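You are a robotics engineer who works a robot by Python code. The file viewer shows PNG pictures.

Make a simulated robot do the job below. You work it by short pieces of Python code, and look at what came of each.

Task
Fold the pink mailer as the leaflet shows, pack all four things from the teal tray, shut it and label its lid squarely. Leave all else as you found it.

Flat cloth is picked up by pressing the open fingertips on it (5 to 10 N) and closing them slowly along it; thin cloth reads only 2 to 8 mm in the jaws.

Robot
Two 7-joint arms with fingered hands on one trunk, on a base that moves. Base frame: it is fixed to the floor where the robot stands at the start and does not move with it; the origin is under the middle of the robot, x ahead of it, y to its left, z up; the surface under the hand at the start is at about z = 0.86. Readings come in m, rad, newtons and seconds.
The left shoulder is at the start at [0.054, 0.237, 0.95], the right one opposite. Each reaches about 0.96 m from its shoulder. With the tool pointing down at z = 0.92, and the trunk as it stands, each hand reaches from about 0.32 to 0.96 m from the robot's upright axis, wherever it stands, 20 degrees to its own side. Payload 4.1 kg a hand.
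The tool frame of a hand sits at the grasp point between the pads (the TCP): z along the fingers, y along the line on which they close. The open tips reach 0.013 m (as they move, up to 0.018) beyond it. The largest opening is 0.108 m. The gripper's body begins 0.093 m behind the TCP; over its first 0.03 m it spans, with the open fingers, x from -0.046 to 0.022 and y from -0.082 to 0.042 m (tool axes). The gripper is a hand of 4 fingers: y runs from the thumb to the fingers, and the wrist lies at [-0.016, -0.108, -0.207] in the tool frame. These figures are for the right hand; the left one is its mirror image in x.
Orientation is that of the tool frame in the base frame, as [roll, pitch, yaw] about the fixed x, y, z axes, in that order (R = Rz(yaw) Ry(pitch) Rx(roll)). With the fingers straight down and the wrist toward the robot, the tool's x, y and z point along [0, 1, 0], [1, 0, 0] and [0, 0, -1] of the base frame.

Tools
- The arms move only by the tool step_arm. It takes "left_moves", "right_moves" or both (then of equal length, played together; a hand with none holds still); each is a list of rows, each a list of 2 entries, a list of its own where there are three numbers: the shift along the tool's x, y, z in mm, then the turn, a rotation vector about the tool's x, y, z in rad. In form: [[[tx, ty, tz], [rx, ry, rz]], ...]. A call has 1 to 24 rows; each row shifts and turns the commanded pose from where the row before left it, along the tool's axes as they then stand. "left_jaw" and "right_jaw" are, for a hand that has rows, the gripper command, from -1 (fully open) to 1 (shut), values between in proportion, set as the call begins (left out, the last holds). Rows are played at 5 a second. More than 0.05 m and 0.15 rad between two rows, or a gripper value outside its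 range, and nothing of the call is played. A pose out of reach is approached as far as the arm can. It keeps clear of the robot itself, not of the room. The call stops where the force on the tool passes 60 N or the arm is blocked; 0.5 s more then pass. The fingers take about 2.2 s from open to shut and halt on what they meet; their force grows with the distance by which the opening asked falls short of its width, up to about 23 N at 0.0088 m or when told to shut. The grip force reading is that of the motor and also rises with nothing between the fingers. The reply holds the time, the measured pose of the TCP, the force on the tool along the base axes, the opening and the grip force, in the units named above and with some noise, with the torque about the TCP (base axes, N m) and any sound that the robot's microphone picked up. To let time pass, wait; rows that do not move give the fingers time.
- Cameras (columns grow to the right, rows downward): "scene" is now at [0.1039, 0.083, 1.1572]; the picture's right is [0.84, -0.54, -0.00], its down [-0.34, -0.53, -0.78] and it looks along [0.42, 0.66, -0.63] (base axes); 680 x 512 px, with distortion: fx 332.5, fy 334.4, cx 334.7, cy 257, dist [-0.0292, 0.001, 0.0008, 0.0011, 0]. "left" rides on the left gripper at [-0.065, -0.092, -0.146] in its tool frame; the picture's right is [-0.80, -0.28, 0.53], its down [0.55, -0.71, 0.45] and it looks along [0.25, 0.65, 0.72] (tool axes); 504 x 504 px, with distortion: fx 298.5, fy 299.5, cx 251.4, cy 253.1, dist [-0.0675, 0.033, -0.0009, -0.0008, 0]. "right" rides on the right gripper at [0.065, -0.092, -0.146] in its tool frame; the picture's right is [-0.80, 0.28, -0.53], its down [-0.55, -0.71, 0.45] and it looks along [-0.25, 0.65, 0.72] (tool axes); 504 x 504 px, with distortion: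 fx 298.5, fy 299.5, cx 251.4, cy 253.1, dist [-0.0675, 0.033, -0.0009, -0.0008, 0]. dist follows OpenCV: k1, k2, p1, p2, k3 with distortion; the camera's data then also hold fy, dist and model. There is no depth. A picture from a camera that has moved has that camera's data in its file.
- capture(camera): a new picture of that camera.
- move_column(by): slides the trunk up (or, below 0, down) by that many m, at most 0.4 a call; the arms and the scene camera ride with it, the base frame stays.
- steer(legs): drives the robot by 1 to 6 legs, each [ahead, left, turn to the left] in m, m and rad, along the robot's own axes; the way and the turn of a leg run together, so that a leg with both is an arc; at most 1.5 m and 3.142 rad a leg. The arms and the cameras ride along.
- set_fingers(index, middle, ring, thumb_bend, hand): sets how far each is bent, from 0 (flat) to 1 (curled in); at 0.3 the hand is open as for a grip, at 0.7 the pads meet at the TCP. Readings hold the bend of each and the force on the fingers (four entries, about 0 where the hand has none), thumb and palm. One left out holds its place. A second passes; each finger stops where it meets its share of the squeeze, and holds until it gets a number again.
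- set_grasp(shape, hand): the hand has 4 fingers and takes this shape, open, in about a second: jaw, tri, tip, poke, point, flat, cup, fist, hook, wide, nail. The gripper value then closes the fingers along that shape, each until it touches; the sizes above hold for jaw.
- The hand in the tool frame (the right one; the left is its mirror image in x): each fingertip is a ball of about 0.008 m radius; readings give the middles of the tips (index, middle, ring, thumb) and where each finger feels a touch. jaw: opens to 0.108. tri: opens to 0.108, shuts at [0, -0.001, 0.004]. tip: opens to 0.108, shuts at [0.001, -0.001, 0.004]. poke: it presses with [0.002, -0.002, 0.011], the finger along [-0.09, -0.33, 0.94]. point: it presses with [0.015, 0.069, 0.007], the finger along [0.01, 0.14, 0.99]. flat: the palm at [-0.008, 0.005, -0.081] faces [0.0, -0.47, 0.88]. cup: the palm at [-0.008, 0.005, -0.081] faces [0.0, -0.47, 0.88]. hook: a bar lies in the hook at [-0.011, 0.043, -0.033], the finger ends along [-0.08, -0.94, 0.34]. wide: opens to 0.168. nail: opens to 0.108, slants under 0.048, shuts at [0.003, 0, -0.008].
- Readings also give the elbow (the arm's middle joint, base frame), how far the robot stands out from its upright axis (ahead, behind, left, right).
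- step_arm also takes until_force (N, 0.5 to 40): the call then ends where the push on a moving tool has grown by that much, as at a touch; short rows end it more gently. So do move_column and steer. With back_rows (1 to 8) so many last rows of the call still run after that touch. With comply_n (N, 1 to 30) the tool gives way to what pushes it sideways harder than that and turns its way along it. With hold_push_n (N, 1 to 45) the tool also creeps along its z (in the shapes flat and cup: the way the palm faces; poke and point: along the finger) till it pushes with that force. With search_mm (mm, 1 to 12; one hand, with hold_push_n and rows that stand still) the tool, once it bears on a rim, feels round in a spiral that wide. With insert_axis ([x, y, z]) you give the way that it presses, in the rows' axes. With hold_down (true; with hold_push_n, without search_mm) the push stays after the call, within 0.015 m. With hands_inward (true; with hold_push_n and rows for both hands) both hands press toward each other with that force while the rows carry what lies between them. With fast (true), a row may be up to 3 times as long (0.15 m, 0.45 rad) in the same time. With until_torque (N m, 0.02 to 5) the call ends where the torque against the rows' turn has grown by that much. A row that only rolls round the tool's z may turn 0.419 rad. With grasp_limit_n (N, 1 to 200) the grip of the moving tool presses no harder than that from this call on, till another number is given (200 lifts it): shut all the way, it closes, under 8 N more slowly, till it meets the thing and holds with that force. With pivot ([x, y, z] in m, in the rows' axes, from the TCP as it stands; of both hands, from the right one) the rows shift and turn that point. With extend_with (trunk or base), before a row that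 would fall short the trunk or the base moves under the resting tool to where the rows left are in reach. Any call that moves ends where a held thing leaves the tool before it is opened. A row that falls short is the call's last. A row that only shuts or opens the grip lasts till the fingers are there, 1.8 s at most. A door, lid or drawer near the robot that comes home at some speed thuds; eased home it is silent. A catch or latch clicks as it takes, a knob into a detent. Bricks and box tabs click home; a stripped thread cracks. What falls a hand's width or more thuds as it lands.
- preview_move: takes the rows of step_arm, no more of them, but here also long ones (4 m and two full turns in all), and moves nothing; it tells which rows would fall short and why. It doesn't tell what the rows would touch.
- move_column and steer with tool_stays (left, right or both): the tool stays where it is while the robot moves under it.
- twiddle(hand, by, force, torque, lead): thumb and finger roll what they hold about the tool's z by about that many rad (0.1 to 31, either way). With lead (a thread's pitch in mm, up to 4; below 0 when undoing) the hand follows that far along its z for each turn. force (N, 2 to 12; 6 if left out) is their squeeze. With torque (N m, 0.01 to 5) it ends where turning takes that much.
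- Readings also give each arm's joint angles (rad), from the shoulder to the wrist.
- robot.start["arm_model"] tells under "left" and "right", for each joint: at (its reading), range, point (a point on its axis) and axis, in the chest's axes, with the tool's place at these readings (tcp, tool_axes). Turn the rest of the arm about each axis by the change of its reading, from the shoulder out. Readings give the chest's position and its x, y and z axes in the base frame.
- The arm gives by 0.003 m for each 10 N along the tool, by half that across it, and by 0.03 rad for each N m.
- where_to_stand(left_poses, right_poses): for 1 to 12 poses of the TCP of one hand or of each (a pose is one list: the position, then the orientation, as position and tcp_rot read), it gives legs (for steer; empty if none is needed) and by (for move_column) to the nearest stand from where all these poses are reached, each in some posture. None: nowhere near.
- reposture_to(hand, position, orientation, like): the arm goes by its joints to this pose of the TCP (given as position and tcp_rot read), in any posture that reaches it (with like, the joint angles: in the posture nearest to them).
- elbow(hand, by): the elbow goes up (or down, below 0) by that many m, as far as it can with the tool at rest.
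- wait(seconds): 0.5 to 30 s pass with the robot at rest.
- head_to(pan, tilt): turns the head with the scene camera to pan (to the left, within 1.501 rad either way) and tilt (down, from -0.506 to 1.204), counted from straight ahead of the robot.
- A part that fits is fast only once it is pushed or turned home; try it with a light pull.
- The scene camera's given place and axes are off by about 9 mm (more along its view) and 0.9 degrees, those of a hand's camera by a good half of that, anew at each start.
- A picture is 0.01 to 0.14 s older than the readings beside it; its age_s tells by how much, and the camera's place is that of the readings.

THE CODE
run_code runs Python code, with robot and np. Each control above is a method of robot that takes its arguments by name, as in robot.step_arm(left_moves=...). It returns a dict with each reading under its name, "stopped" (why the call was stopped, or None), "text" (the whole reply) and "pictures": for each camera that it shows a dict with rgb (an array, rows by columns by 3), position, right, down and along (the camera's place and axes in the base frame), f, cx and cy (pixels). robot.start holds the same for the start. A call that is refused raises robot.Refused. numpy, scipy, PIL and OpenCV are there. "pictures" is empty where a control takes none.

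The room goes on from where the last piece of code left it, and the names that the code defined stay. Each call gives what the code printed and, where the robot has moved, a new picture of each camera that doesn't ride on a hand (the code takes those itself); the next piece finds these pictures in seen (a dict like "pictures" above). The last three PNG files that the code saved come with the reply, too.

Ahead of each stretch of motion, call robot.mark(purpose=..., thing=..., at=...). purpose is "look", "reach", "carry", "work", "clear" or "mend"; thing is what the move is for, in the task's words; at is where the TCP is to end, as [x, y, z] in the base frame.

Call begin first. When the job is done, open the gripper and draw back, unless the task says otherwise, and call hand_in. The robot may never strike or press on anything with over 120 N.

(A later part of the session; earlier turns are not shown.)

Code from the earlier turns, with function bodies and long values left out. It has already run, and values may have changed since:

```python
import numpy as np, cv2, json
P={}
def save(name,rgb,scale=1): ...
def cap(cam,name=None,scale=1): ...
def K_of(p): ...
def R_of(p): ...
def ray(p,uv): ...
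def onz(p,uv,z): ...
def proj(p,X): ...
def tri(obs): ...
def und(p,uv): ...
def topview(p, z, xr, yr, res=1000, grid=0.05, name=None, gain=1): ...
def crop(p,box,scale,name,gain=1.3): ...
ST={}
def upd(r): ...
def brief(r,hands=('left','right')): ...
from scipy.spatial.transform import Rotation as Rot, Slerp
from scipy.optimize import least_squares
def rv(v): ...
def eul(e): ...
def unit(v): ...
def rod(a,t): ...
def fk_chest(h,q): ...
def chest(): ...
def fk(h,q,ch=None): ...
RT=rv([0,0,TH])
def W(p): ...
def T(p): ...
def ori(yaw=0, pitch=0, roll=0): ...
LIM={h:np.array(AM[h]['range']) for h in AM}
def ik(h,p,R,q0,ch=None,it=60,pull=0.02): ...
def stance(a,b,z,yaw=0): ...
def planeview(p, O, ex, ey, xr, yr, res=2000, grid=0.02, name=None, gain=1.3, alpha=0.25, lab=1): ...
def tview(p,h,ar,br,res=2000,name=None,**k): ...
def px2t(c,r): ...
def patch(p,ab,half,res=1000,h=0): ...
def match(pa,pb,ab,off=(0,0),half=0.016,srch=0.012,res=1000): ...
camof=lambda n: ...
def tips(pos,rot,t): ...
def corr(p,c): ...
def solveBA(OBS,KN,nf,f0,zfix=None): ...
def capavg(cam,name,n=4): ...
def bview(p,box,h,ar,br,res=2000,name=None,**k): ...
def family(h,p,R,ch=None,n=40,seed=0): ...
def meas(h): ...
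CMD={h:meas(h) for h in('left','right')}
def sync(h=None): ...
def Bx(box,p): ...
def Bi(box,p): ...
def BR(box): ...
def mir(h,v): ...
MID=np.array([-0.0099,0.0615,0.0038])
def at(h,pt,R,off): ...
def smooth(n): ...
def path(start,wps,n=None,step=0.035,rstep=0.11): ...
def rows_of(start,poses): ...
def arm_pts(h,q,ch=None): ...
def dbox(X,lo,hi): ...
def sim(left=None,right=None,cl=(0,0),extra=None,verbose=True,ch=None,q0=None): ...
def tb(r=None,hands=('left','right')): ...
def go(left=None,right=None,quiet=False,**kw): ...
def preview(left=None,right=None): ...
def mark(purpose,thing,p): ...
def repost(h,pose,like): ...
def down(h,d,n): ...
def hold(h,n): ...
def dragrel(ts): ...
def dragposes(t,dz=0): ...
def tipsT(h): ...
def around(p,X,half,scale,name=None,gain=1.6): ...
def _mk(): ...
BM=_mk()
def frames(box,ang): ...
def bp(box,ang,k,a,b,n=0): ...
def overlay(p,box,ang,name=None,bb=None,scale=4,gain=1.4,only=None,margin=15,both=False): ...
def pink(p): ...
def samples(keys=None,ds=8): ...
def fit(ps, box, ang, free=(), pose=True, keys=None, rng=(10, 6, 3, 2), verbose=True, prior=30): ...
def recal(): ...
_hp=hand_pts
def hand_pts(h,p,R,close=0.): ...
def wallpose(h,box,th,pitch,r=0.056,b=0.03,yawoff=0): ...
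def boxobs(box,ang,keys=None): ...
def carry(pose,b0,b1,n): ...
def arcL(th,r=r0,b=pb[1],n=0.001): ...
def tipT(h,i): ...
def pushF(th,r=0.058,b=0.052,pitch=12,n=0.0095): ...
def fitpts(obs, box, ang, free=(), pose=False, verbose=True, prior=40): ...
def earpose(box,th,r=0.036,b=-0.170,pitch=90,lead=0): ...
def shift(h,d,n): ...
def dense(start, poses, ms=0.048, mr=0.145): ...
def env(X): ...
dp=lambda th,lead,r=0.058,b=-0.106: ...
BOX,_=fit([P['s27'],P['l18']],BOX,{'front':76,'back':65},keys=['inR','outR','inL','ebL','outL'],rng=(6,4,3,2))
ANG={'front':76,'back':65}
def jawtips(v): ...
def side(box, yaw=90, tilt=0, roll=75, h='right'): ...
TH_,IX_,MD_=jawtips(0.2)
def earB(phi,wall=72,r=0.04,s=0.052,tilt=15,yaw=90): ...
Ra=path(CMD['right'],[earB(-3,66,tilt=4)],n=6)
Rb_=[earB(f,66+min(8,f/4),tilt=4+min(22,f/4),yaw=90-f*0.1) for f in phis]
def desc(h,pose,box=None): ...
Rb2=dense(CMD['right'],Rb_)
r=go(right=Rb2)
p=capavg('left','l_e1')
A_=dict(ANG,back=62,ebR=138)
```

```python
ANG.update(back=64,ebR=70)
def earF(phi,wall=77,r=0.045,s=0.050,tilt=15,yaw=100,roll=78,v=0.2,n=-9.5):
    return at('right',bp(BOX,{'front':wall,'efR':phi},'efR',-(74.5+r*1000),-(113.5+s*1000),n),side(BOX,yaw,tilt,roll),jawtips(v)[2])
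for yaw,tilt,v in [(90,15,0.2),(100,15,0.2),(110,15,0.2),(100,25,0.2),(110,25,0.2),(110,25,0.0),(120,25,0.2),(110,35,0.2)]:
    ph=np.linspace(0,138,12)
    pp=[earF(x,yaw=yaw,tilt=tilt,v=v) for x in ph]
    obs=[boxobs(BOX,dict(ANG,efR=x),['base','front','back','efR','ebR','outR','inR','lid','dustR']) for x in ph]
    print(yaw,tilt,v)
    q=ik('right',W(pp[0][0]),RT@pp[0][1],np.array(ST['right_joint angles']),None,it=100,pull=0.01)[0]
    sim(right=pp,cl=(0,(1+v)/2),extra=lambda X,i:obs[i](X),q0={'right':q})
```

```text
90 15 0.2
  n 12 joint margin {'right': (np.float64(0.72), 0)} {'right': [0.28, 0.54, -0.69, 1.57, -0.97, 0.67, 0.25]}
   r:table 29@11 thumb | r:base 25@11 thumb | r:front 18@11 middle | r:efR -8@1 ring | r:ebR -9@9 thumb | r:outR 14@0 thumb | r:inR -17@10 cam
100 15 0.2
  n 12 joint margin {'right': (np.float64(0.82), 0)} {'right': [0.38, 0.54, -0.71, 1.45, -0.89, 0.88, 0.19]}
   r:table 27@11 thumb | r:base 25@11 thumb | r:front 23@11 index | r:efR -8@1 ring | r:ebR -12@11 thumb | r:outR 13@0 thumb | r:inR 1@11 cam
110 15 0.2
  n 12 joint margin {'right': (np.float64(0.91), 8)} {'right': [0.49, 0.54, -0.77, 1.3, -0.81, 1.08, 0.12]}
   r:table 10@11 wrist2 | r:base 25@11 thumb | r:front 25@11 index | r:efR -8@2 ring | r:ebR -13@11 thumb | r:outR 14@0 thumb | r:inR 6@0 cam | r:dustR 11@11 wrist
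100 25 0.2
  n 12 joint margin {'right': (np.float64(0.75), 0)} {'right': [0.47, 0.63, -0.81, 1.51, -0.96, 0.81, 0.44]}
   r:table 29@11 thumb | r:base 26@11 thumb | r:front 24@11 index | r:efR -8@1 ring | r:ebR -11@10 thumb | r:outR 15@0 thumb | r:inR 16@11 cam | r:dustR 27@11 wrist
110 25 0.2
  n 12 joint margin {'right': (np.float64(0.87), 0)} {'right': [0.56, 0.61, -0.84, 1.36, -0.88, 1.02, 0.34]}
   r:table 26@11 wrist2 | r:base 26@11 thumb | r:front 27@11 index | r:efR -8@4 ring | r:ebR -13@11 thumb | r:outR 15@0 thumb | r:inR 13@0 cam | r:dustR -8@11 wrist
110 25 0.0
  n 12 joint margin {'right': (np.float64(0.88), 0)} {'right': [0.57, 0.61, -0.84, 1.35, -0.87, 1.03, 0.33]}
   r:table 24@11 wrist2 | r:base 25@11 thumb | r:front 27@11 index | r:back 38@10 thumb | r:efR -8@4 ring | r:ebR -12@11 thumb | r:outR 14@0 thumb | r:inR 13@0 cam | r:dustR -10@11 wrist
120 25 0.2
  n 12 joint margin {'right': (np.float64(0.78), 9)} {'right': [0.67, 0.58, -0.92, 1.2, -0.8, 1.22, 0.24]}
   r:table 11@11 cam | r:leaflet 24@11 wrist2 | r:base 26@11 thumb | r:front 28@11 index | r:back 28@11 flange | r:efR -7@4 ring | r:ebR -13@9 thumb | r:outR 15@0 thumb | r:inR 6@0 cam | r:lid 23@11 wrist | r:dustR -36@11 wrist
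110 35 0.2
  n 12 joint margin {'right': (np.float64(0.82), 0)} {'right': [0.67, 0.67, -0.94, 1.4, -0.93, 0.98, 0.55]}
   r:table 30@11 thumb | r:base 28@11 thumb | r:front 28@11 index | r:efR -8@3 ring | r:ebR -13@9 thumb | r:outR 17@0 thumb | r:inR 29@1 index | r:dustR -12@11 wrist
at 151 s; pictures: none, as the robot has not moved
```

```python
vF=-0.3
THF=jawtips(vF)[0]
def earF(phi,wall=77,r=0.040,s=0.050,tilt=20,yaw=92,roll=85,n=-9.5):
    return at('right',bp(BOX,{'front':wall,'efR':phi},'efR',-(74.5+r*1000),-(113.5+s*1000),n),side(BOX,yaw,tilt,roll),THF)
def thp(pt,yaw=92,tilt=20,roll=85,off=None): return at('right',Bx(BOX,np.array(pt)/1000),side(BOX,yaw,tilt,roll),THF if off is None else off)
cur=CMD['right']
# in terms of the TCP so that the opening jaw is accounted for
def tcp(pt,yaw=92,tilt=20,roll=85,h='right'): return Bx(BOX,np.array(pt)/1000),side(BOX,yaw,tilt,roll,h)
print(desc('right',earF(0)))
A1=path(cur,[tcp((5,-125,56),82,24,80),tcp((-5,-170,56),86,22,82)],n=None)
A1=path(cur,[tcp((6,-125,56),82,24,80),tcp((-12,-185,58),86,22,82),tcp((-60,-212,56),90,20,85),tcp((-125,-208,50),92,20,85),tcp((-147,-185,44),92,20,85),earF(0,n=-14)],step=0.04)
ph=np.r_[np.linspace(10,138,11)]
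A2=[earF(x) for x in ph]
allp=A1+A2
obs=[boxobs(BOX,dict(ANG,efR=0),['base','front','back','efR','ebR','outR','inR','lid','dustR'])]*len(A1)+[boxobs(BOX,dict(ANG,efR=x),['base','front','back','efR','ebR','outR','inR','lid','dustR']) for x in ph]
print(len(A1),len(A2))
sim(right=A1[3:],cl=(0,(1+vF)/2),extra=lambda X,i:obs[0](X))
q=sim(right=A1,cl=(0,(1+0.2)/2),extra=lambda X,i:obs[0](X))
sim(right=A2,cl=(0,(1+vF)/2),extra=lambda X,i:obs[len(A1)+i](X),q0={'right':q})
for x in allp: print(desc('right',x))
```

```text
p [-137.  -168.2   37.9] z [-0.03  0.94 -0.34] y [-1.   -0.    0.08]
8 11
  n 5 joint margin {'right': (np.float64(0.49), 2)} {'right': [0.25, 0.7, -0.95, 1.93, -1.34, 0.41, 0.59]}
   r:efR 1@4 thumb | r:outR 32@4 thumb
  n 8 joint margin {'right': (np.float64(0.49), 5)} {'right': [0.26, 0.7, -0.95, 1.93, -1.34, 0.4, 0.59]}
   r:efR 9@7 thumb | r:ebR -8@0 thumb | r:inR 24@0 cam
Traceback (most recent call last):
  File "code72", line 19, in <module>
    sim(right=A2,cl=(0,(1+vF)/2),extra=lambda X,i:obs[len(A1)+i](X),q0={'right':q})
    ~~~^^^^^^^^^^^^^^^^^^^^^^^^^^^^^^^^^^^^^^^^^^^^^^^^^^^^^^^^^^^^^^^^^^^^^^^^^^^^
  File "code19", line 72, in sim
    q[h],e,m=ik(h,W(p),RT@R,q[h],ch,it=12,pull=0.01)
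             ~~^^^^^^^^^^^^^^^^^^^^^^^^^^^^^^^^^^^^^
  File "code12", line 12, in ik
    c,C=ch or chest(); pc=C.T@(np.array(p)-c); Rc=C.T@R; q=np.array(q0,float); lo,hi=LIM[h].T; mid=(lo+hi)/2; hw=(hi-lo)/2
                                                           ~~~~~~~~^^^^^^^^^^
TypeError: float() argument must be a string or a real number, not 'dict'
at 151 s; pictures: none, as the robot has not moved
```

```python
q=sim(right=A2,cl=(0,(1+vF)/2),extra=lambda X,i:obs[len(A1)+i](X),q0=q)
for x in allp: print(desc('right',x))
print([ (round(np.linalg.norm(a[0])),round(np.linalg.norm(a[1]),2)) for a in rows_of(CMD['right'],allp)])
```

```text
n 11 joint margin {'right': (np.float64(0.59), 0)} {'right': [0.41, 0.61, -0.89, 1.71, -1.2, 0.51, 0.54]}
   r:base 38@10 thumb | r:front 18@7 ring | r:efR 0@10 thumb | r:outR 30@0 thumb | r:inR 10@10 cam
p [ 11.5 -99.   55.4] z [ 0.17  0.89 -0.42] y [-0.95  0.27  0.17]
p [   4.4 -132.3   56.2] z [ 0.12  0.91 -0.4 ] y [-0.97  0.2   0.16]
p [  -4.9 -173.2   57.8] z [ 0.08  0.92 -0.38] y [-0.98  0.14  0.14]
p [ -36.1 -202.5   57.3] z [ 0.03  0.93 -0.36] y [-0.99  0.07  0.1 ]
p [ -77.8 -215.8   54.8] z [-0.01  0.94 -0.34] y [-1.    0.02  0.08]
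p [-120.2 -211.3   50.8] z [-0.03  0.94 -0.34] y [-1.   -0.    0.08]
p [-145.2 -187.7   45.2] z [-0.03  0.94 -0.34] y [-1.   -0.    0.08]
p [-141.4 -168.2   36.9] z [-0.03  0.94 -0.34] y [-1.   -0.    0.08]
p [-128.4 -169.1   39.9] z [-0.03  0.94 -0.34] y [-1.   -0.    0.08]
p [-117.4 -168.    42.4] z [-0.03  0.94 -0.34] y [-1.   -0.    0.08]
p [-106.9 -164.4   44.8] z [-0.03  0.94 -0.34] y [-1.   -0.    0.08]
p [ -97.4 -158.5   47. ] z [-0.03  0.94 -0.34] y [-1.   -0.    0.08]
p [ -89.5 -150.6   48.9] z [-0.03  0.94 -0.34] y [-1.   -0.    0.08]
p [ -83.4 -141.1   50.2] z [-0.03  0.94 -0.34] y [-1.   -0.    0.08]
p [ -79.6 -130.5   51.1] z [-0.03  0.94 -0.34] y [-1.   -0.    0.08]
p [ -78.1 -119.2   51.5] z [-0.03  0.94 -0.34] y [-1.   -0.    0.08]
p [ -79.1 -107.9   51.2] z [-0.03  0.94 -0.34] y [-1.   -0.    0.08]
p [-82.6 -97.2  50.4] z [-0.03  0.94 -0.34] y [-1.   -0.    0.08]
p [-88.2 -87.4  49.1] z [-0.03  0.94 -0.34] y [-1.   -0.    0.08]
[(24, np.float64(0.06)), (34, np.float64(0.08)), (42, np.float64(0.06)), (43, np.float64(0.08)), (44, np.float64(0.06)), (43, np.float64(0.02)), (35, np.float64(0.0)), (21, np.float64(0.0)), (13, np.float64(0.0)), (11, np.float64(0.0)), (11, np.float64(0.0)), (11, np.float64(0.0)), (11, np.float64(0.0)), (11, np.float64(0.0)), (11, np.float64(0.0)), (11, np.float64(0.0)), (11, np.float64(0.0)), (11, np.float64(0.0)), (11, np.float64(0.0))]
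at 151 s; pictures: none, as the robot has not moved
```

```python
mark('work','front right ear of the pink mailer',allp[-1][0])
r=go(right=allp,right_jaw=vF)
tb(r,('left',))
print({k:v for k,v in ST.items() if 'touch' in k})
A_=dict(ANG,efR=138)
pr=capavg('right','r_e2'); pl=capavg('left','l_e2'); ps=capavg('scene','s_e2')
save('a',np.hstack([overlay(pr,BOX,A_,scale=1.5,bb=(0,0,504,504)),overlay(pl,BOX,A_,scale=1.5,bb=(0,0,504,504))]))
overlay(ps,BOX,A_,'b',scale=4,bb=(330,220,490,380),both=True)
```

```text
t 155.0 stopped None ["right joints allow a turn about the tool's z of: [1.745, -3.665]"]
   right [-84.1 165.2  49.7] err [-0.  -0.7  0.6] [ 0.  -0.1 -0.3] F [ 0.2 -1.4  0.6] M [-0.02 -0.    0.  ] gap 0.071 ff [0.0, 0.0, 0.0, 0.0, 0.7, 0.1] q [0.4, 0.61, -0.88, 1.73, -1.22, 0.51, 0.55]
t 155.0 stopped None ["right joints allow a turn about the tool's z of: [1.745, -3.665]"]
   left [ 11.5 199.8  17.1] err [ 1.8 -3.3  7.4] [-0.7 -1.3  0.2] F [ 0.9 -0.5 10.8] M [-0.45 -0.58  0.04] gap 0.1044 ff [0.0, 10.4, 0.1, 0.0, 0.4, 0.0] q [1.7, 0.7, -2.41, 1.68, -0.4, -0.13, 2.4]
{'left_touch': [None, [0.0098, 0.0646, 0.012], None, [0.007, -0.0387, -0.0515]], 'right_touch': [None, None, None, [-0.0045, -0.0389, 0.0089]]}
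Traceback (most recent call last):
  File "code74", line 7, in <module>
    save('a',np.hstack([overlay(pr,BOX,A_,scale=1.5,bb=(0,0,504,504)),overlay(pl,BOX,A_,scale=1.5,bb=(0,0,504,504))]))
                        ~~~~~~~^^^^^^^^^^^^^^^^^^^^^^^^^^^^^^^^^^^^^^
  File "code29", line 39, in overlay
    im0=crop(p,bb,scale,None,gain); im=im0.copy()
  File "code7", line 5, in crop
    im=Image.fromarray(a[y0:y1,x0:x1]).resize(((x1-x0)*scale,(y1-y0)*scale),Image.BICUBIC)
TypeError: 'float' object cannot be interpreted as an integer
at 155 s; pictures: scene
```

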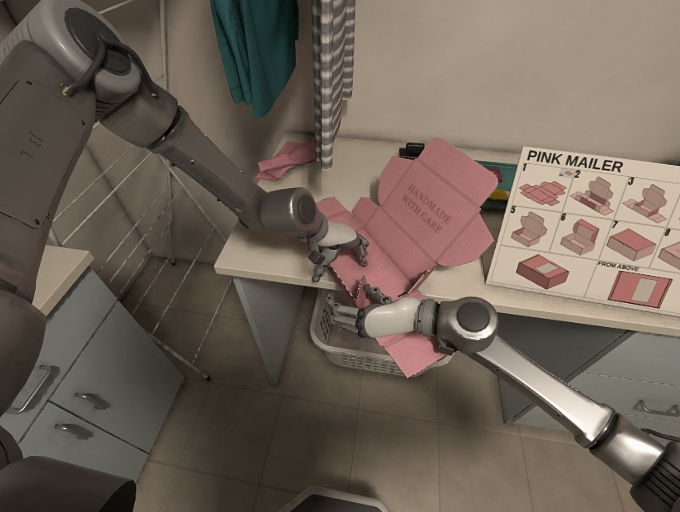

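```python
def show3(tag,box,ang,bb=(330,220,490,380),cams=('right','left','scene'),sc=4,cap=True):
    for c in cams:
        k=c[0]+'_'+tag
        if cap or k not in P: capavg(c,k)
        if c=='scene': overlay(P[k],box,ang,'s',scale=sc,bb=bb,both=True)
        else: overlay(P[k],box,ang,c[0],scale=2,bb=(0,0,504,504))
show3('e2',BOX,A_,cap=False)
```

```text
at 155 s; pictures: r.png, l.png, s.png
```

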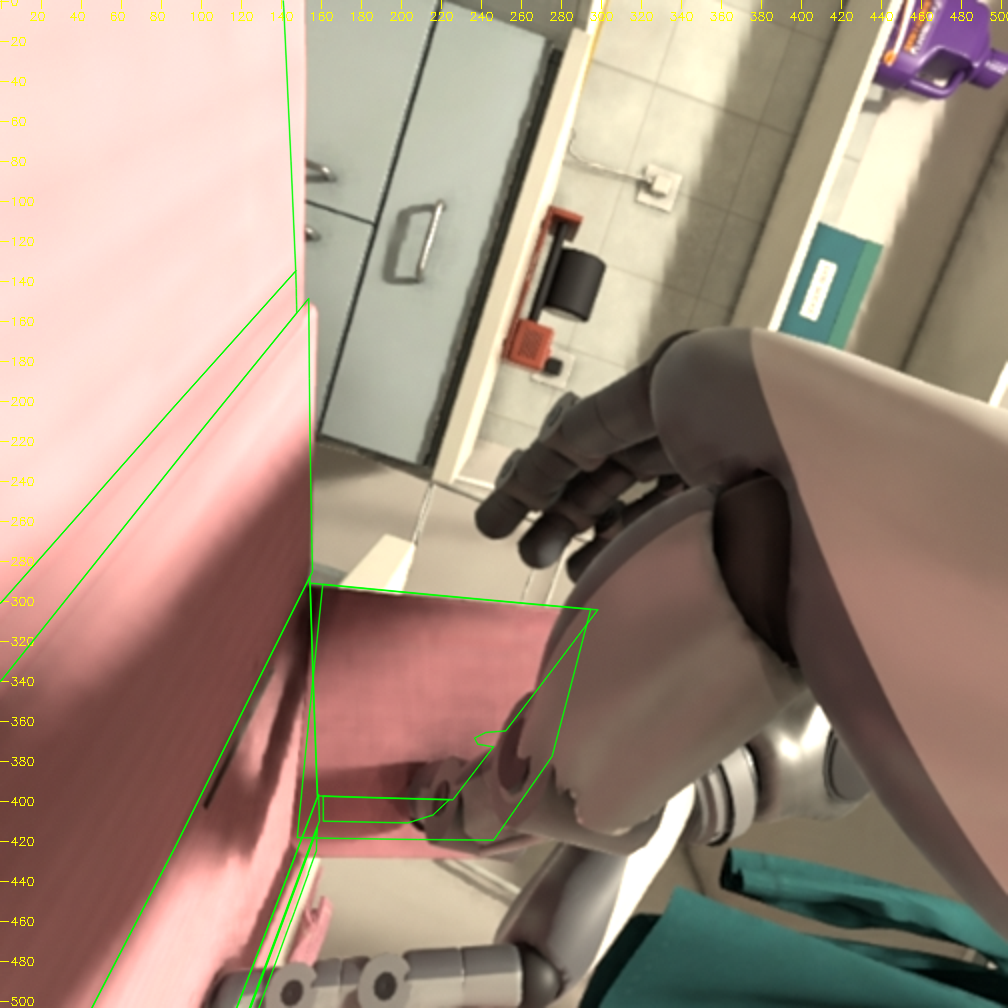

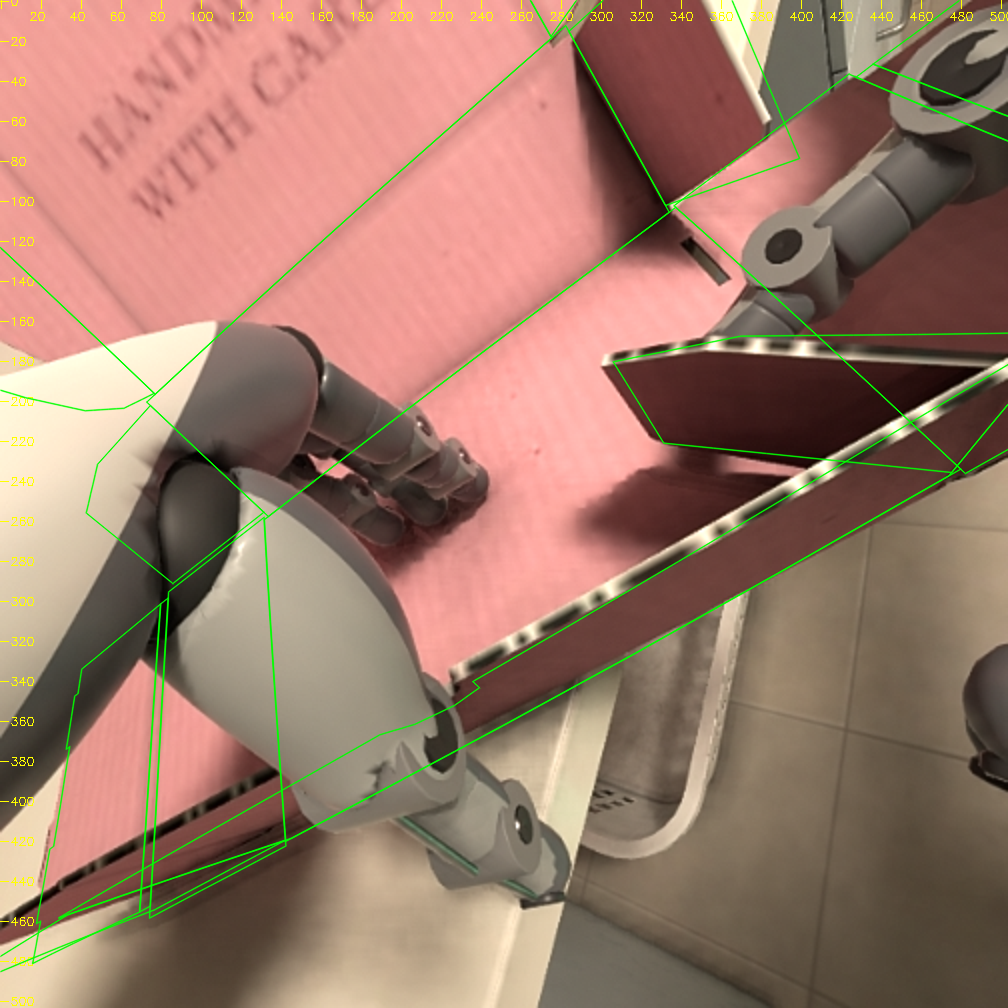

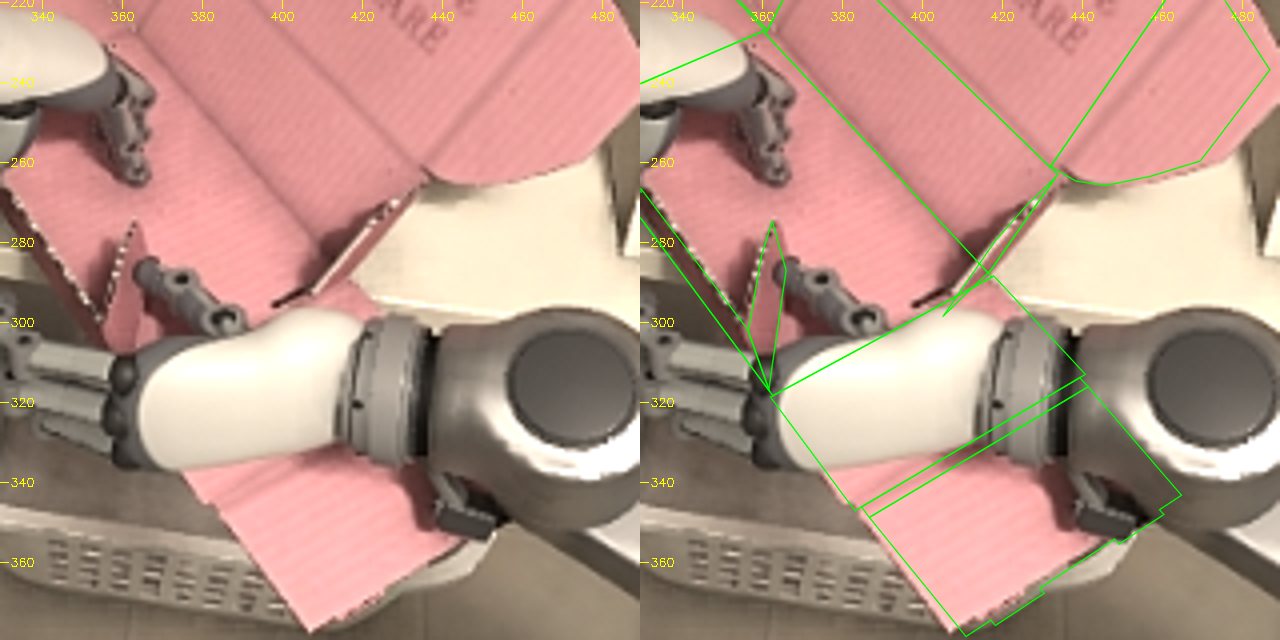

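```python
b_,a_=fit([P['s_e2']],BOX,dict(ANG,back=58,efR=138),free=('back',),keys=['lid','tuck','dustR','dustL','inR','outR','inL','ebL'])
b2,a2=fit([P['s_e2'],P['l_e2'],P['r_e2']],b_,a_,free=('back','front'),keys=['lid','tuck','dustR','dustL','inR','outR','inL','ebL','front'])
ob=[('l_e2','ebR',(77.5,-184),np.array([384,62.])),('l_e2','efR',(-131,-184),np.array([303,179.])),('l_e2','efR',(-77.5,-184),np.array([331,222.])),
    ('l_e2','base',((24,-110),(54,-110)),np.array([352,130.]))]
b3,a3=fitpts(ob,b2,a2,free=('ebR','efR'))
overlay(P['s_e2'],b2,a3,'s',scale=3,both=True); overlay(P['l_e2'],b2,a3,'l',scale=2,bb=(0,0,504,504))
```

```text
fit box [0.0425, 0.1559, -51.135] {'back': np.float64(52.3)} n [113] med 0.44 {'back': 0}
fit box [0.0427, 0.1557, -51.0623] {'back': np.float64(52.2), 'front': np.float64(75.5)} n [129, 56, 24] med 0.3 {'back': 0, 'front': 52}
fitpts [0.0427, 0.1557, -51.0623] {'ebR': 72.2, 'efR': 136.0} res [0.1, 0.1, -2.3, 0.7, -3.6, -2.7, 0.5]
at 155 s; pictures: s.png, l.png
```

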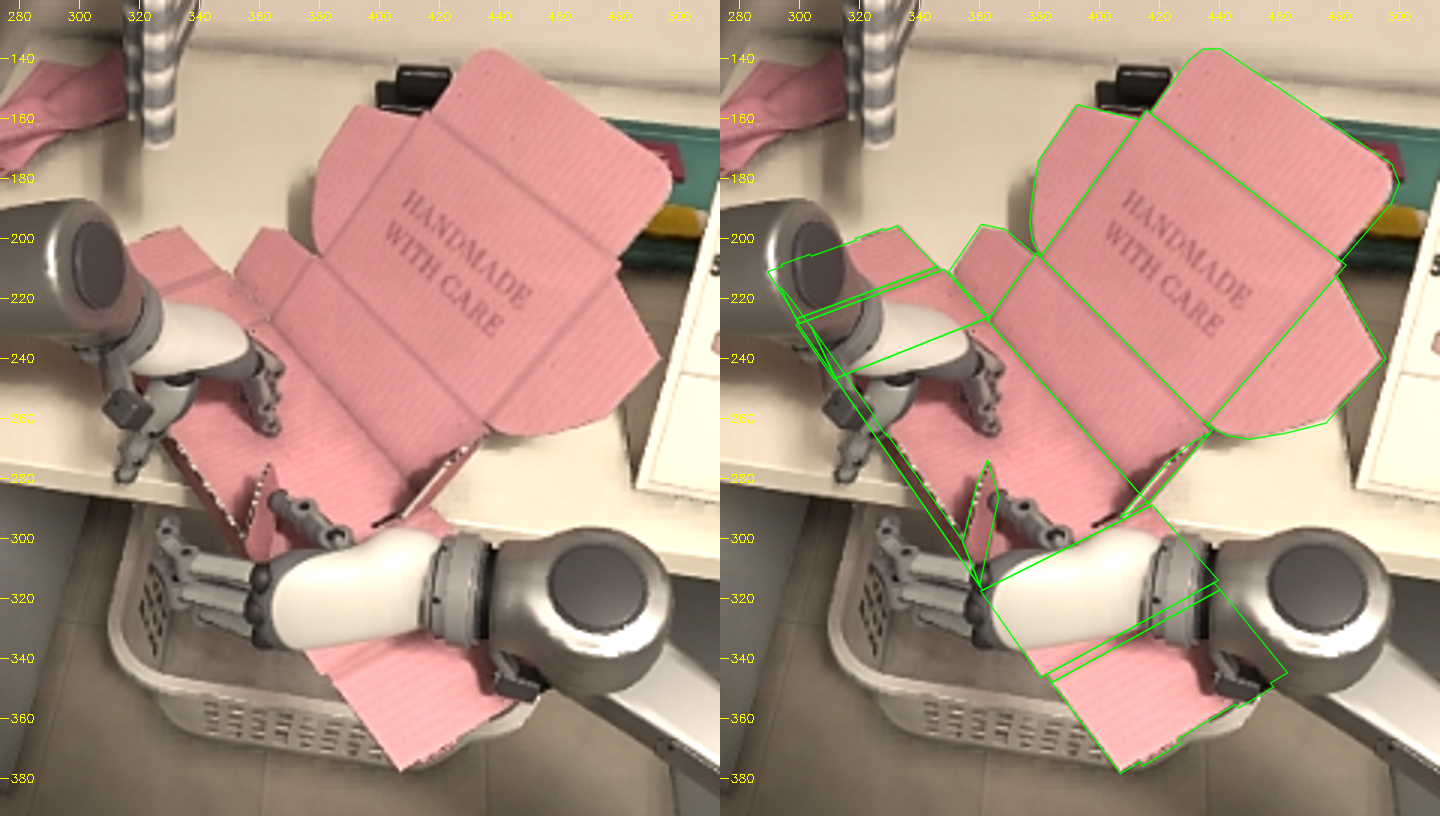

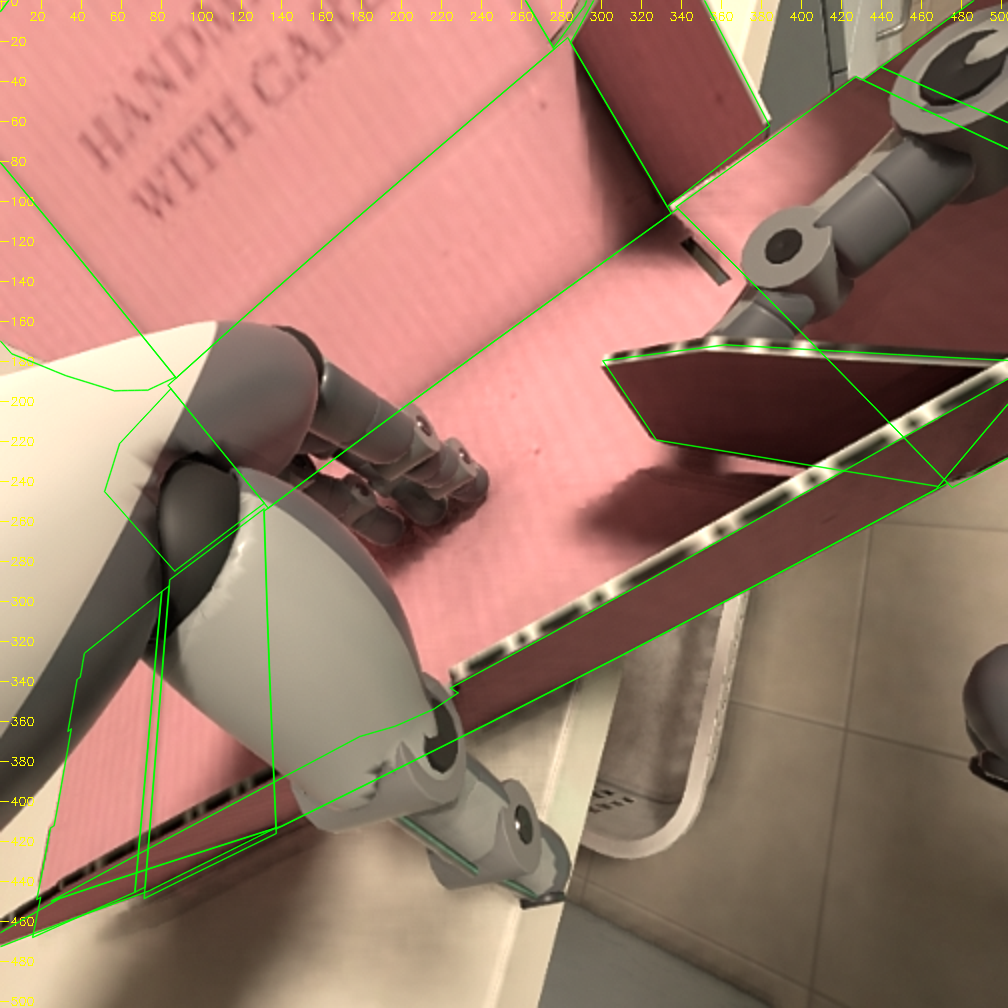

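```python
BOX=list(map(float,b2)); ANG.update(back=52,front=75.5,ebR=72,efR=72)
print(LIM['right'].round(2).tolist()); print(desc('left',CMD['left']), desc('left',meas('left')))
HULL={k:cv2.convexHull(np.array(v[3],np.float32))[:,0,:].astype(float)/1000 for k,v in BM.items()}
def pdist(X,F,k,th=0.0012):
    R,t=F[k]; L=(X-t)@R; o=HULL[k]; e=np.roll(o,-1,0)-o; d=L[:,None,:2]-o[None]
    u=np.clip((d*e).sum(2)/(e*e).sum(1),0,1); dd=np.linalg.norm(d-u[...,None]*e,axis=2).min(1)
    cr=e[None,:,0]*d[...,1]-e[None,:,1]*d[...,0]; ins=(cr>=0).all(1)|(cr<=0).all(1)
    return np.hypot(np.where(ins,0,dd),L[:,2])-th
_HC={}
def hloc(h,c):
    k=(h,round(c,3))
    if k not in _HC:
        o=_hp(h,np.zeros(3),np.eye(3),c); _HC[k]=(np.array([a[0] for a in o]),np.array([a[1] for a in o]),np.array([a[2] for a in o]))
    return _HC[k]
def tipidx(nm,name): return np.where(nm==name)[0][-1]
def wing(phi,rel,S='R',**kw): return dict(ANG,**{'out'+S:phi,'top'+S:rel/2,'in'+S:rel/2},**kw)
def pb(F,k,X): R,t=F[k]; return (X-t)@R*1000
def solve_pose(h,pose0,c,cost,keys,ang,box=None,margin=0.004,skip=None,wR=1.5,wp=0.02,Rpri=None,envm=0.012):
    box=box or BOX; F=frames(box,ang); L,rad,nm=hloc(h,c); p0,R0_=pose0; Rp=R0_ if Rpri is None else Rpri
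    def un(x): return p0+x[:3]/1000, rv(x[3:]/100)@R0_
    def res(x):
        p,R=un(x); X=p+L@R.T; o=list(cost(X,nm,F,p,R))
        for k in keys:
            m=margin if not isinstance(margin,dict) else margin.get(k,margin['*'])
            mm=np.full(len(X),m)
            if skip: 
                for (kk,ii,val) in skip(nm):
                    if kk==k: mm[ii]=val
            o.append(np.sqrt((np.maximum(0,mm-(pdist(X,F,k)-rad))**2).sum()+1e-12)*1000)
        E=env(X)
        for k,d in E.items():
            if k!='body': o.append(np.sqrt((np.maximum(0,envm-(d-rad))**2).sum()+1e-12)*1000)
        return np.r_[o,Rot.from_matrix(R@Rp.T).as_rotvec()*wR,x[:3]*wp]
    so=least_squares(res,np.zeros(6),max_nfev=80); return un(so.x)
def report(h,pose,c,ang,keys,box=None,lim=0.008):
    box=box or BOX; F=frames(box,ang); L,rad,nm=hloc(h,c); X=pose[0]+L@pose[1].T; s=[]
    for k in keys:
        d=pdist(X,F,k)-rad
        for n in dict.fromkeys(nm):
            m=np.where(nm==n)[0]; j=m[d[m].argmin()]
            if d[j]<lim: s.append('%s/%s%s %.0f'%(k,n,'' if j==m[-1] else '-%d'%(m[-1]-j),d[j]*1000))
    return desc(h,pose,box)+' th %s ix %s | '%(np.round(Bi(box,X[tipidx(nm,'thumb')])*1000),np.round(Bi(box,X[tipidx(nm,'index')])*1000))+', '.join(s)
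KR=['base','front','back','lid','dustR','efR','ebR','outR','topR','inR']
def roll_cost(s0,hth=52,bth=-108):
    def cost(X,nm,F,p,R):
        t=pb(F,'back',X[tipidx(nm,'thumb')]); I=[tipidx(nm,k) for k in('index','middle','ring')]; f=pb(F,'inR',X[I]); j=f[:,2].argmax()
        return [(t[2]+10.2)*2,(t[1]-bth)*0.6,(t[0]-74.5-hth)*0.1,(f[j,2]+9.7)*2,(-f[j,1]-198-s0)*0.25]
    return cost
def sk(nm):
    o=[]
    for n in('index','middle','ring'): o.append(('inR',np.where(nm==n)[0][-4:],-0.0003))
    for k in('back','ebR','outR'): o.append((k,np.where(nm=='thumb')[0][-5:],-0.0003))
    return o
for c in (0.0,0.15,0.3):
    print('c',c); pose=(Bx(BOX,np.array([45,-115,85])/1000),side(BOX,92,-5,50))
    for rel in (10,30,50,70,90,105,120,135):
        A=wing(92,rel,back=87,front=87,ebR=90,efR=90)
        pose=solve_pose('right',pose,c,roll_cost(48),KR,A,skip=sk)
        print(rel,report('right',pose,c,A,KR,lim=0.003), np.round(pb(frames(BOX,A),'inR',pose[0]+pose[1]@hloc('right',c)[0][tipidx(hloc('right',c)[2],'index')])))
```

```text
[[-1.15, 2.97], [-0.4, 2.57], [-2.57, 2.57], [0.03, 2.51], [-2.86, 2.86], [-2.01, 2.01], [-3.0, 3.0]]
p [-57.5   4.2   9.7] z [-0.07 -0.   -1.  ] y [ 1.    0.04 -0.07] p [-53.9   3.5  17.1] z [-0.05  0.01 -1.  ] y [ 1.    0.05 -0.05]
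c 0.0
10 p [  41.1 -113.3   92.4] z [-0.03  1.    0.04] y [-0.68 -0.05  0.73] th [  87. -108.   52.] ix [  -7. -113.  131.] | back/thumb-1 -0, ebR/thumb-1 -0, outR/thumb-1 0, inR/index 0 [  -7. -246.  -10.]
30 p [  40.3 -104.2   91.3] z [-0.06  0.97 -0.22] y [-0.69  0.12  0.71] th [  87. -108.   52.] ix [ -9. -95. 128.] | back/thumb-1 -0, ebR/thumb-1 -0, outR/thumb-1 0, inR/index 0 [  -9. -246.  -10.]
50 p [ 38.9 -96.8  86.7] z [-0.02  0.92 -0.4 ] y [-0.72  0.27  0.64] th [  87. -109.   51.] ix [-11. -80. 119.] | back/thumb-1 -1, ebR/thumb-1 -1, outR/thumb-1 -0, inR/index 0 [ -11. -245.  -10.]
70 p [ 37.1 -91.9  79.3] z [ 0.05  0.86 -0.51] y [-0.75  0.37  0.55] th [  88. -110.   49.] ix [-14. -69. 105.] | back/thumb-1 -1, ebR/thumb-1 -1, outR/thumb-1 -1, inR/index 0 [ -14. -244.  -10.]
90 p [ 35.  -89.6  70.3] z [ 0.11  0.79 -0.6 ] y [-0.79  0.44  0.44] th [  87. -112.   47.] ix [-18. -64.  89.] | back/thumb-1 -1, ebR/thumb-1 -1, outR/thumb-1 -1, inR/index 0 [ -18. -243.  -10.]
105 p [ 32.5 -89.8  65.6] z [ 0.23  0.82 -0.52] y [-0.84  0.44  0.32] th [  88. -112.   51.] ix [-22. -63.  76.] | back/thumb-1 -1, ebR/thumb-1 -1, outR/thumb-1 -1, inR/index 0 [ -22. -243.  -10.]
120 p [ 31.5 -90.4  58.2] z [ 0.18  0.68 -0.71] y [-0.86  0.46  0.23] th [  88. -113.   47.] ix [-24. -65.  63.] | back/thumb-1 -1, ebR/thumb-1 -1, outR/thumb-1 -1, inR/index 0 [ -24. -243.  -10.]
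135 p [ 31.9 -89.5  48.1] z [ 0.27  0.51 -0.82] y [-0.84  0.54  0.06] th [  87. -116.   47.] ix [-23. -61.  43.] | back/thumb-1 -1, dustR/thumb-4 3, ebR/thumb-1 -1, outR/thumb-1 -1, inR/index 1 [ -23. -256.  -11.]
c 0.15
10 p [  51.9 -113.4   92.9] z [-0.01  1.    0.08] y [-0.58 -0.07  0.81] th [  87. -108.   53.] ix [  14. -113.  131.] | back/thumb -0, ebR/thumb-1 0, outR/thumb-1 1, inR/index -0 [  14. -246.  -10.]
30 p [  51.  -104.4   91.4] z [ 0.04  0.99 -0.11] y [-0.59  0.11  0.8 ] th [  87. -108.   52.] ix [ 13. -95. 128.] | back/thumb-1 -0, ebR/thumb-1 -0, outR/thumb-1 0, inR/index 0 [  13. -246.  -10.]
50 p [ 49.  -96.6  87.4] z [ 0.05  0.94 -0.33] y [-0.64  0.28  0.72] th [  87. -109.   52.] ix [  8. -79. 119.] | back/thumb-1 -0, ebR/thumb-1 -0, outR/thumb-1 0, inR/index 0 [   8. -246.  -10.]
70 p [ 46.8 -91.5  79.9] z [ 0.11  0.88 -0.46] y [-0.68  0.4   0.61] th [  87. -110.   50.] ix [  5. -69. 105.] | back/thumb-1 -1, ebR/thumb-1 -1, outR/thumb-1 -0, inR/index 0 [   5. -245.  -10.]
90 p [ 44.4 -89.   70.9] z [ 0.15  0.81 -0.56] y [-0.73  0.48  0.49] th [  87. -111.   48.] ix [  0. -63.  89.] | back/thumb-1 -1, ebR/thumb-1 -1, outR/thumb-1 -1, inR/index 0 [   0. -243.  -10.]
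105 p [ 42.3 -89.   63.7] z [ 0.18  0.77 -0.62] y [-0.77  0.5   0.39] th [  87. -111.   45.] ix [ -3. -63.  76.] | back/thumb-1 -1, ebR/thumb-1 -1, outR/thumb-1 -1, inR/index 0 [  -3. -242.  -10.]
120 p [ 40.2 -89.9  58. ] z [ 0.21  0.71 -0.68] y [-0.82  0.5   0.27] th [  88. -112.   46.] ix [ -7. -65.  64.] | back/thumb-1 -1, ebR/thumb-1 -1, outR/thumb-1 -1, inR/index 0 [  -7. -243.  -10.]
135 p [ 40.5 -89.1  47.7] z [ 0.3   0.53 -0.79] y [-0.81  0.58  0.09] th [  87. -115.   45.] ix [ -6. -62.  44.] | back/thumb-1 -1, ebR/thumb-1 -1, outR/thumb-1 -1, inR/index 1 [  -6. -255.  -10.]
c 0.3
10 p [  63.3 -113.6   94. ] z [0.01 1.   0.09] y [-0.44 -0.08  0.9 ] th [  88. -108.   56.] ix [  36. -113.  131.] | back/thumb -0, ebR/thumb-1 1, outR/thumb-1 2, inR/index -0, inR/middle 3 [  36. -245.  -10.]
30 p [  63.2 -104.7   91.8] z [ 0.13  0.99 -0.06] y [-0.43  0.11  0.89] th [  87. -108.   53.] ix [ 36. -95. 128.] | back/thumb-1 -0, ebR/thumb-1 -0, outR/thumb-1 0, inR/index 0 [  36. -246.  -10.]
50 p [ 59.8 -96.9  88.2] z [ 0.15  0.95 -0.26] y [-0.51  0.3   0.8 ] th [  88. -108.   54.] ix [ 30. -80. 119.] | back/thumb-1 -0, ebR/thumb-1 -0, outR/thumb-1 0, inR/index 0 [  30. -245.  -10.]
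70 p [ 56.9 -91.5  81.2] z [ 0.19  0.89 -0.42] y [-0.58  0.45  0.68] th [  88. -109.   52.] ix [ 24. -69. 105.] | back/thumb-1 -1, ebR/thumb-1 -1, outR/thumb-1 -0, inR/index 0 [  24. -245.  -10.]
90 p [ 54.2 -88.7  71.8] z [ 0.22  0.81 -0.54] y [-0.64  0.54  0.55] th [  87. -110.   49.] ix [ 19. -63.  89.] | back/thumb-1 -1, ebR/thumb-1 -1, outR/thumb-1 -0, inR/index 0 [  19. -243.  -10.]
105 p [ 51.7 -88.4  64.5] z [ 0.23  0.77 -0.6 ] y [-0.7   0.56  0.44] th [  87. -110.   46.] ix [ 15. -63.  76.] | back/thumb-1 -1, ebR/thumb-1 -1, outR/thumb-1 -1, inR/index 0 [  15. -243.  -10.]
120 p [ 49.2 -89.6  57.1] z [ 0.24  0.73 -0.64] y [-0.76  0.55  0.34] th [  87. -111.   43.] ix [ 10. -66.  64.] | back/thumb-1 -1, ebR/thumb-1 -1, outR/thumb-1 -1, inR/index -0 [  10. -242.  -10.]
135 p [ 48.7 -89.5  48.5] z [ 0.32  0.56 -0.76] y [-0.77  0.62  0.14] th [  87. -114.   44.] ix [ 10. -64.  46.] | back/thumb-1 -1, ebR/thumb-1 -1, outR/thumb-1 -1, inR/index 0 [  10. -251.  -10.]
at 155 s; pictures: none, as the robot has not moved
```

```python
def lift_cost(s0,a0):
    def cost(X,nm,F,p,R):
        I=[tipidx(nm,k) for k in('index','middle','ring')]; f=pb(F,'inR',X[I]); j=f[:,2].argmax()
        return [(f[j,2]+9.7)*2,(-f[:,1].mean()-198-s0)*0.5,(f[1,0]-a0)*0.3]
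    return cost
LIFT=[]; LA=[]
for phi,tilt,roll,a0,s0 in [(0,14,52,15,50),(12,14,52,16,50),(25,13,52,18,48),(38,12,51,22,46),(50,10,50,28,44),(62,8,48,36,42),(73,5,46,44,40)]:
    A=wing(phi,min(14,phi*0.6)); Rp=side(BOX,92,tilt,roll); F=frames(BOX,A)
    g=at('right',bp(BOX,A,'inR',a0,-198-s0,-18),Rp,MID)
    po=solve_pose('right',g,0.0,lift_cost(s0,a0),KR,A,skip=sk,wR=30,margin=0.002); LIFT.append(po); LA.append(A)
    print(phi,report('right',po,0,A,KR,lim=0.012))
# thumb behind the leaning wall, wing nearly up
def both_cost(s0,hth,bth,gap=0,ws=0.25):
    def cost(X,nm,F,p,R):
        t=pb(F,'back',X[tipidx(nm,'thumb')]); I=[tipidx(nm,k) for k in('index','middle','ring')]; f=pb(F,'inR',X[I]); j=f[:,2].argmax()
        return [(t[2]+10.2+gap)*2,(t[1]-bth)*0.8,(t[0]-74.5-hth)*0.2,(f[j,2]+9.7)*2,(-f[j,1]-198-s0)*ws]
    return cost
po=LIFT[-1]
for phi,bth,gap in [(82,-128,7),(88,-106,6)]:
    A=wing(phi,12,ebR=phi); po=solve_pose('right',po,0.0,both_cost(34,52,bth,gap),KR,A,skip=sk,margin=0.002,wR=5); LIFT.append(po); LA.append(A)
    print(phi,report('right',po,0,A,KR,lim=0.012),np.round(pb(frames(BOX,A),'inR',po[0]+po[1]@MID)))
```

```text
0 p [  57.8 -271.2  -60.1] z [-0.04  0.9  -0.44] y [-0.79  0.24  0.57] th [ 110. -282.  -91.] ix [   4. -256.  -34.] | inR/middle-4 -0, inR/ring-2 -8
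12 p [  59.2 -263.3  -31.7] z [-0.03  0.97 -0.24] y [-0.79  0.12  0.6 ] th [ 112. -267.  -63.] ix [   5. -254.   -3.] | inR/ring-2 -0
25 p [  61.2 -252.5    5.5] z [-0.03  0.97 -0.22] y [-0.79  0.11  0.6 ] th [ 114. -256.  -26.] ix [   7. -244.   34.] | inR/middle 11, inR/ring -0
38 p [  64.3 -234.6   31.3] z [-0.03  0.98 -0.21] y [-0.78  0.1   0.62] th [ 116. -238.   -1.] ix [  11. -226.   61.] | inR/middle 8, inR/ring -0
50 p [  69.5 -211.5   50.4] z [-0.03  0.98 -0.17] y [-0.77  0.08  0.63] th [ 121. -214.   17.] ix [  17. -204.   82.] | inR/middle 5, inR/ring 0
62 p [  75.7 -184.7   63.3] z [-0.03  0.99 -0.14] y [-0.75  0.07  0.66] th [ 126. -186.   28.] ix [  24. -178.   97.] | inR/index 8, inR/middle 2, inR/ring 0
73 p [  81.9 -158.4   69.1] z [-0.03  1.   -0.09] y [-0.72  0.04  0.69] th [ 131. -158.   32.] ix [  32. -153.  105.] | inR/index 2, inR/middle 0, inR/ring 2
82 p [  70.7 -134.9   67.4] z [-0.11  0.99 -0.02] y [-0.73 -0.07  0.67] th [ 120. -128.   31.] ix [  19. -136.  102.] | inR/index 1, inR/middle -0, inR/ring 3 [  32. -232.  -10.]
88 p [  77.  -117.1   75.3] z [-0.17  0.98  0.04] y [-0.62 -0.14  0.77] th [ 120. -106.   33.] ix [  32. -122.  117.] | back/thumb-1 6, ebR/thumb-1 6, inR/index -0, inR/middle 0, inR/ring 4 [  46. -244.  -10.]
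at 155 s; pictures: none, as the robot has not moved
```

```python
def pobs(box,ang,keys):
    F=frames(box,ang); return lambda X,i=0:{k:pdist(X,F,k) for k in keys}
L0=(LIFT[1][0]+Bx(BOX,np.array([-0.001,-0.004,-0.040]))-Bx(BOX,np.zeros(3)),LIFT[1][1])
print(report('right',L0,0,wing(0,0),KR,lim=0.02))
cur=CMD['right']
B1=path(cur,[tcp((-78,-150,58),92,20,83),tcp((-45,-250,60),92,18,76),tcp((0,-312,15),92,16,64),tcp((40,-312,-52),92,14,54),L0],step=0.042)
B2=dense(L0,LIFT[1:],ms=0.03)
print(len(B1),len(B2))
o0=pobs(BOX,wing(0,0,efR=72),KR)
q=sim(right=B1,cl=(0,0),extra=o0)
for x in B1: print(report('right',x,0,wing(0,0),KR,lim=0.015))
q=sim(right=B2,cl=(0,0),q0=q)
for x in B2: print(desc('right',x))
preview(right=(B1+B2)[:24])
```

```text
p [  58.2 -267.3  -71.7] z [-0.03  0.97 -0.24] y [-0.79  0.12  0.6 ] th [ 111. -271. -103.] ix [   4. -258.  -43.] | inR/middle-4 14, inR/ring-2 -1
10 11
  n 10 joint margin {'right': (np.float64(0.53), 3)} {'right': [-0.07, 0.57, -0.51, 1.33, -0.51, 1.12, -0.04]}
   r:efR -11@0 thumb | r:ebR 33@1 thumb | r:inR -1@9 ring
p [ -84.5 -116.3   53.9] z [-0.05  0.94 -0.34] y [-1.   -0.02  0.1 ] th [ -23. -111.   54.] ix [-146. -117.   50.] | efR/thumb-3 -11, inR/cam-7 14
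p [ -78.2 -149.1   58. ] z [-0.03  0.94 -0.34] y [-0.99  0.01  0.11] th [ -17. -145.   57.] ix [-140. -148.   55.] | efR/thumb 0
p [ -68.1 -189.5   59.2] z [-0.03  0.94 -0.33] y [-0.99  0.02  0.16] th [  -7. -187.   55.] ix [-130. -187.   59.] | 
p [ -53.5 -233.1   59.9] z [-0.03  0.95 -0.32] y [-0.98  0.03  0.21] th [   8. -231.   53.] ix [-115. -230.   63.] | 
p [ -31.4 -272.    53.6] z [-0.03  0.95 -0.3 ] y [-0.96  0.06  0.29] th [  29. -271.   42.] ix [ -92. -267.   62.] | 
p [  -6.3 -305.9   24.4] z [-0.03  0.96 -0.28] y [-0.92  0.08  0.39] th [  52. -307.    6.] ix [ -66. -299.   39.] | 
p [  16.4 -318.6  -11.9] z [-0.03  0.96 -0.26] y [-0.87  0.1   0.48] th [  73. -321.  -36.] ix [ -41. -311.    9.] | 
p [  37.9 -314.1  -48.4] z [-0.03  0.97 -0.24] y [-0.82  0.11  0.56] th [  92. -318.  -77.] ix [ -18. -305.  -22.] | 
p [  49.8 -293.6  -64.5] z [-0.03  0.97 -0.24] y [-0.8   0.12  0.58] th [ 103. -297.  -95.] ix [  -5. -285.  -37.] | inR/middle 14, inR/ring 2
p [  58.2 -267.3  -71.7] z [-0.03  0.97 -0.24] y [-0.79  0.12  0.6 ] th [ 111. -271. -103.] ix [   4. -258.  -43.] | inR/middle-4 14, inR/ring-2 -1
  n 11 joint margin {'right': (np.float64(0.82), 10)} {'right': [0.27, 0.42, -0.53, 1.23, -0.32, 1.19, 0.14]}
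   r:table 21@10 wrist
p [  58.9 -264.8  -42.3] z [-0.03  0.97 -0.24] y [-0.79  0.12  0.6 ]
p [  60.  -259.3  -13.8] z [-0.03  0.97 -0.23] y [-0.79  0.12  0.6 ]
p [  61.6 -249.8   10.9] z [-0.03  0.97 -0.22] y [-0.79  0.11  0.6 ]
p [  64.  -236.4   29.3] z [-0.03  0.98 -0.21] y [-0.78  0.1   0.61]
p [  67.4 -220.4   44.3] z [-0.03  0.98 -0.19] y [-0.77  0.09  0.63]
p [  71.7 -202.    55.9] z [-0.03  0.99 -0.16] y [-0.76  0.08  0.64]
p [  76.4 -182.2   64.1] z [-0.03  0.99 -0.13] y [-0.74  0.06  0.67]
p [  81.8 -162.6   68.8] z [-0.03  0.99 -0.1 ] y [-0.73  0.04  0.69]
p [  75.2 -144.9   68.1] z [-0.08  1.   -0.05] y [-0.73 -0.02  0.68]
p [  71.3 -130.1   68.1] z [-0.13  0.99 -0.  ] y [-0.7  -0.09  0.7 ]
p [  77.  -117.1   75.3] z [-0.17  0.98  0.04] y [-0.62 -0.14  0.77]
every row is in reach
right fingertips at the last pose, as now bent (base frame): [[0.211, 0.135, 0.964], [0.225, 0.131, 0.976], [0.235, 0.122, 0.987], [0.273, 0.115, 0.905]]
at 155 s; pictures: scene
```

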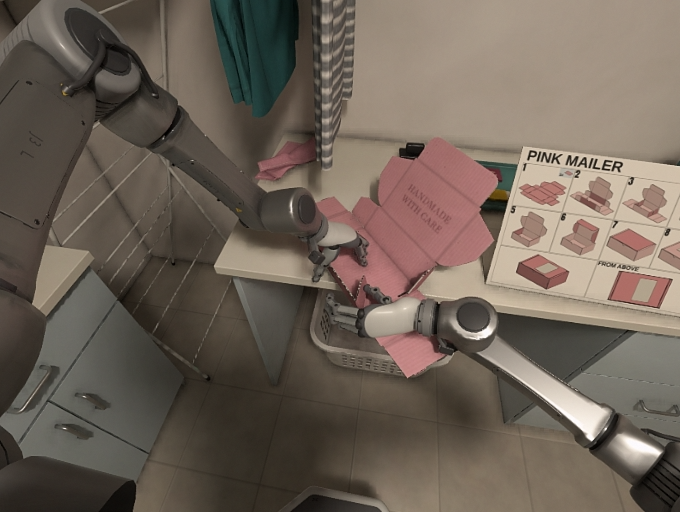

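```python
L0b=(L0[0]+np.array([0,0,-0.006]),L0[1])
B1=path(cur,[tcp((-80,-150,58),92,20,83),tcp((-45,-250,60),92,18,76),tcp((0,-314,12),92,16,64),tcp((40,-314,-62),92,14,54),L0b],step=0.042)
BB=dense(cur,B1+B2[:7])
for x in BB[6:12]: print(report('right',x,0,wing(0,0),KR,lim=0.02))
mark('work','right side wall of the pink mailer',BB[-1][0])
r=go(right=BB,right_jaw=-1)
tb(r,('left',)); print({k:v for k,v in ST.items() if 'touch' in k})
show3('w1',BOX,wing(60,14),bb=(320,200,490,380))
```

```text
p [   9.5 -318.2   -4.3] z [-0.03  0.96 -0.27] y [-0.89  0.09  0.45] th [  67. -320.  -27.] ix [ -49. -311.   15.] | 
p [  29.4 -320.9  -43.7] z [-0.03  0.97 -0.25] y [-0.84  0.11  0.53] th [  85. -324.  -71.] ix [ -27. -313.  -20.] | 
p [  43.6 -306.9  -67. ] z [-0.03  0.97 -0.24] y [-0.81  0.11  0.57] th [  97. -310.  -97.] ix [ -11. -298.  -40.] | inR/ring 15
p [  54.6 -280.9  -75.7] z [-0.03  0.97 -0.24] y [-0.8   0.12  0.59] th [ 107. -285. -107.] ix [   0. -272.  -48.] | inR/ring-2 7
p [  58.5 -266.1  -68.7] z [-0.03  0.97 -0.24] y [-0.79  0.12  0.6 ] th [ 111. -270. -100.] ix [   5. -257.  -40.] | inR/middle-4 11, inR/ring-2 -4
p [  59.2 -263.4  -32.2] z [-0.03  0.97 -0.24] y [-0.79  0.12  0.6 ] th [ 112. -267.  -64.] ix [   5. -254.   -4.] | inR/index-2 -6, inR/middle 1, inR/ring 16
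t 159.1 stopped None ["right joints allow a turn about the tool's z of: [1.92, -2.793]"]
   right [-50.8 -19.6  63.8] err [ 0.3 -1.4 -0.3] [ 0.   0.  -0.1] F [-1.2 -0.7 -0.1] M [-0.03 -0.04  0.03] gap 0.1044 ff [0.1, 0.0, 0.7, 0.0, 0.0, 0.1] q [0.06, 0.55, -0.45, 1.54, -0.5, 0.94, 0.19]
t 159.1 stopped None ["right joints allow a turn about the tool's z of: [1.92, -2.793]"]
   left [ 11.8 199.3  17.4] err [ 2.  -3.8  7.7] [-0.9 -1.5  0.2] F [ 1.4  0.1 11. ] M [-0.47 -0.6   0.07] gap 0.1 ff [0.0, 10.7, 0.0, 0.1, 0.4, 0.0] q [1.7, 0.7, -2.41, 1.68, -0.4, -0.13, 2.4]
{'left_touch': [None, [0.0093, 0.0639, 0.0126], None, None], 'right_touch': [None, None, [-0.0327, 0.068, 0.0071], None]}
at 161 s; pictures: scene, r.png, l.png, s.png
```

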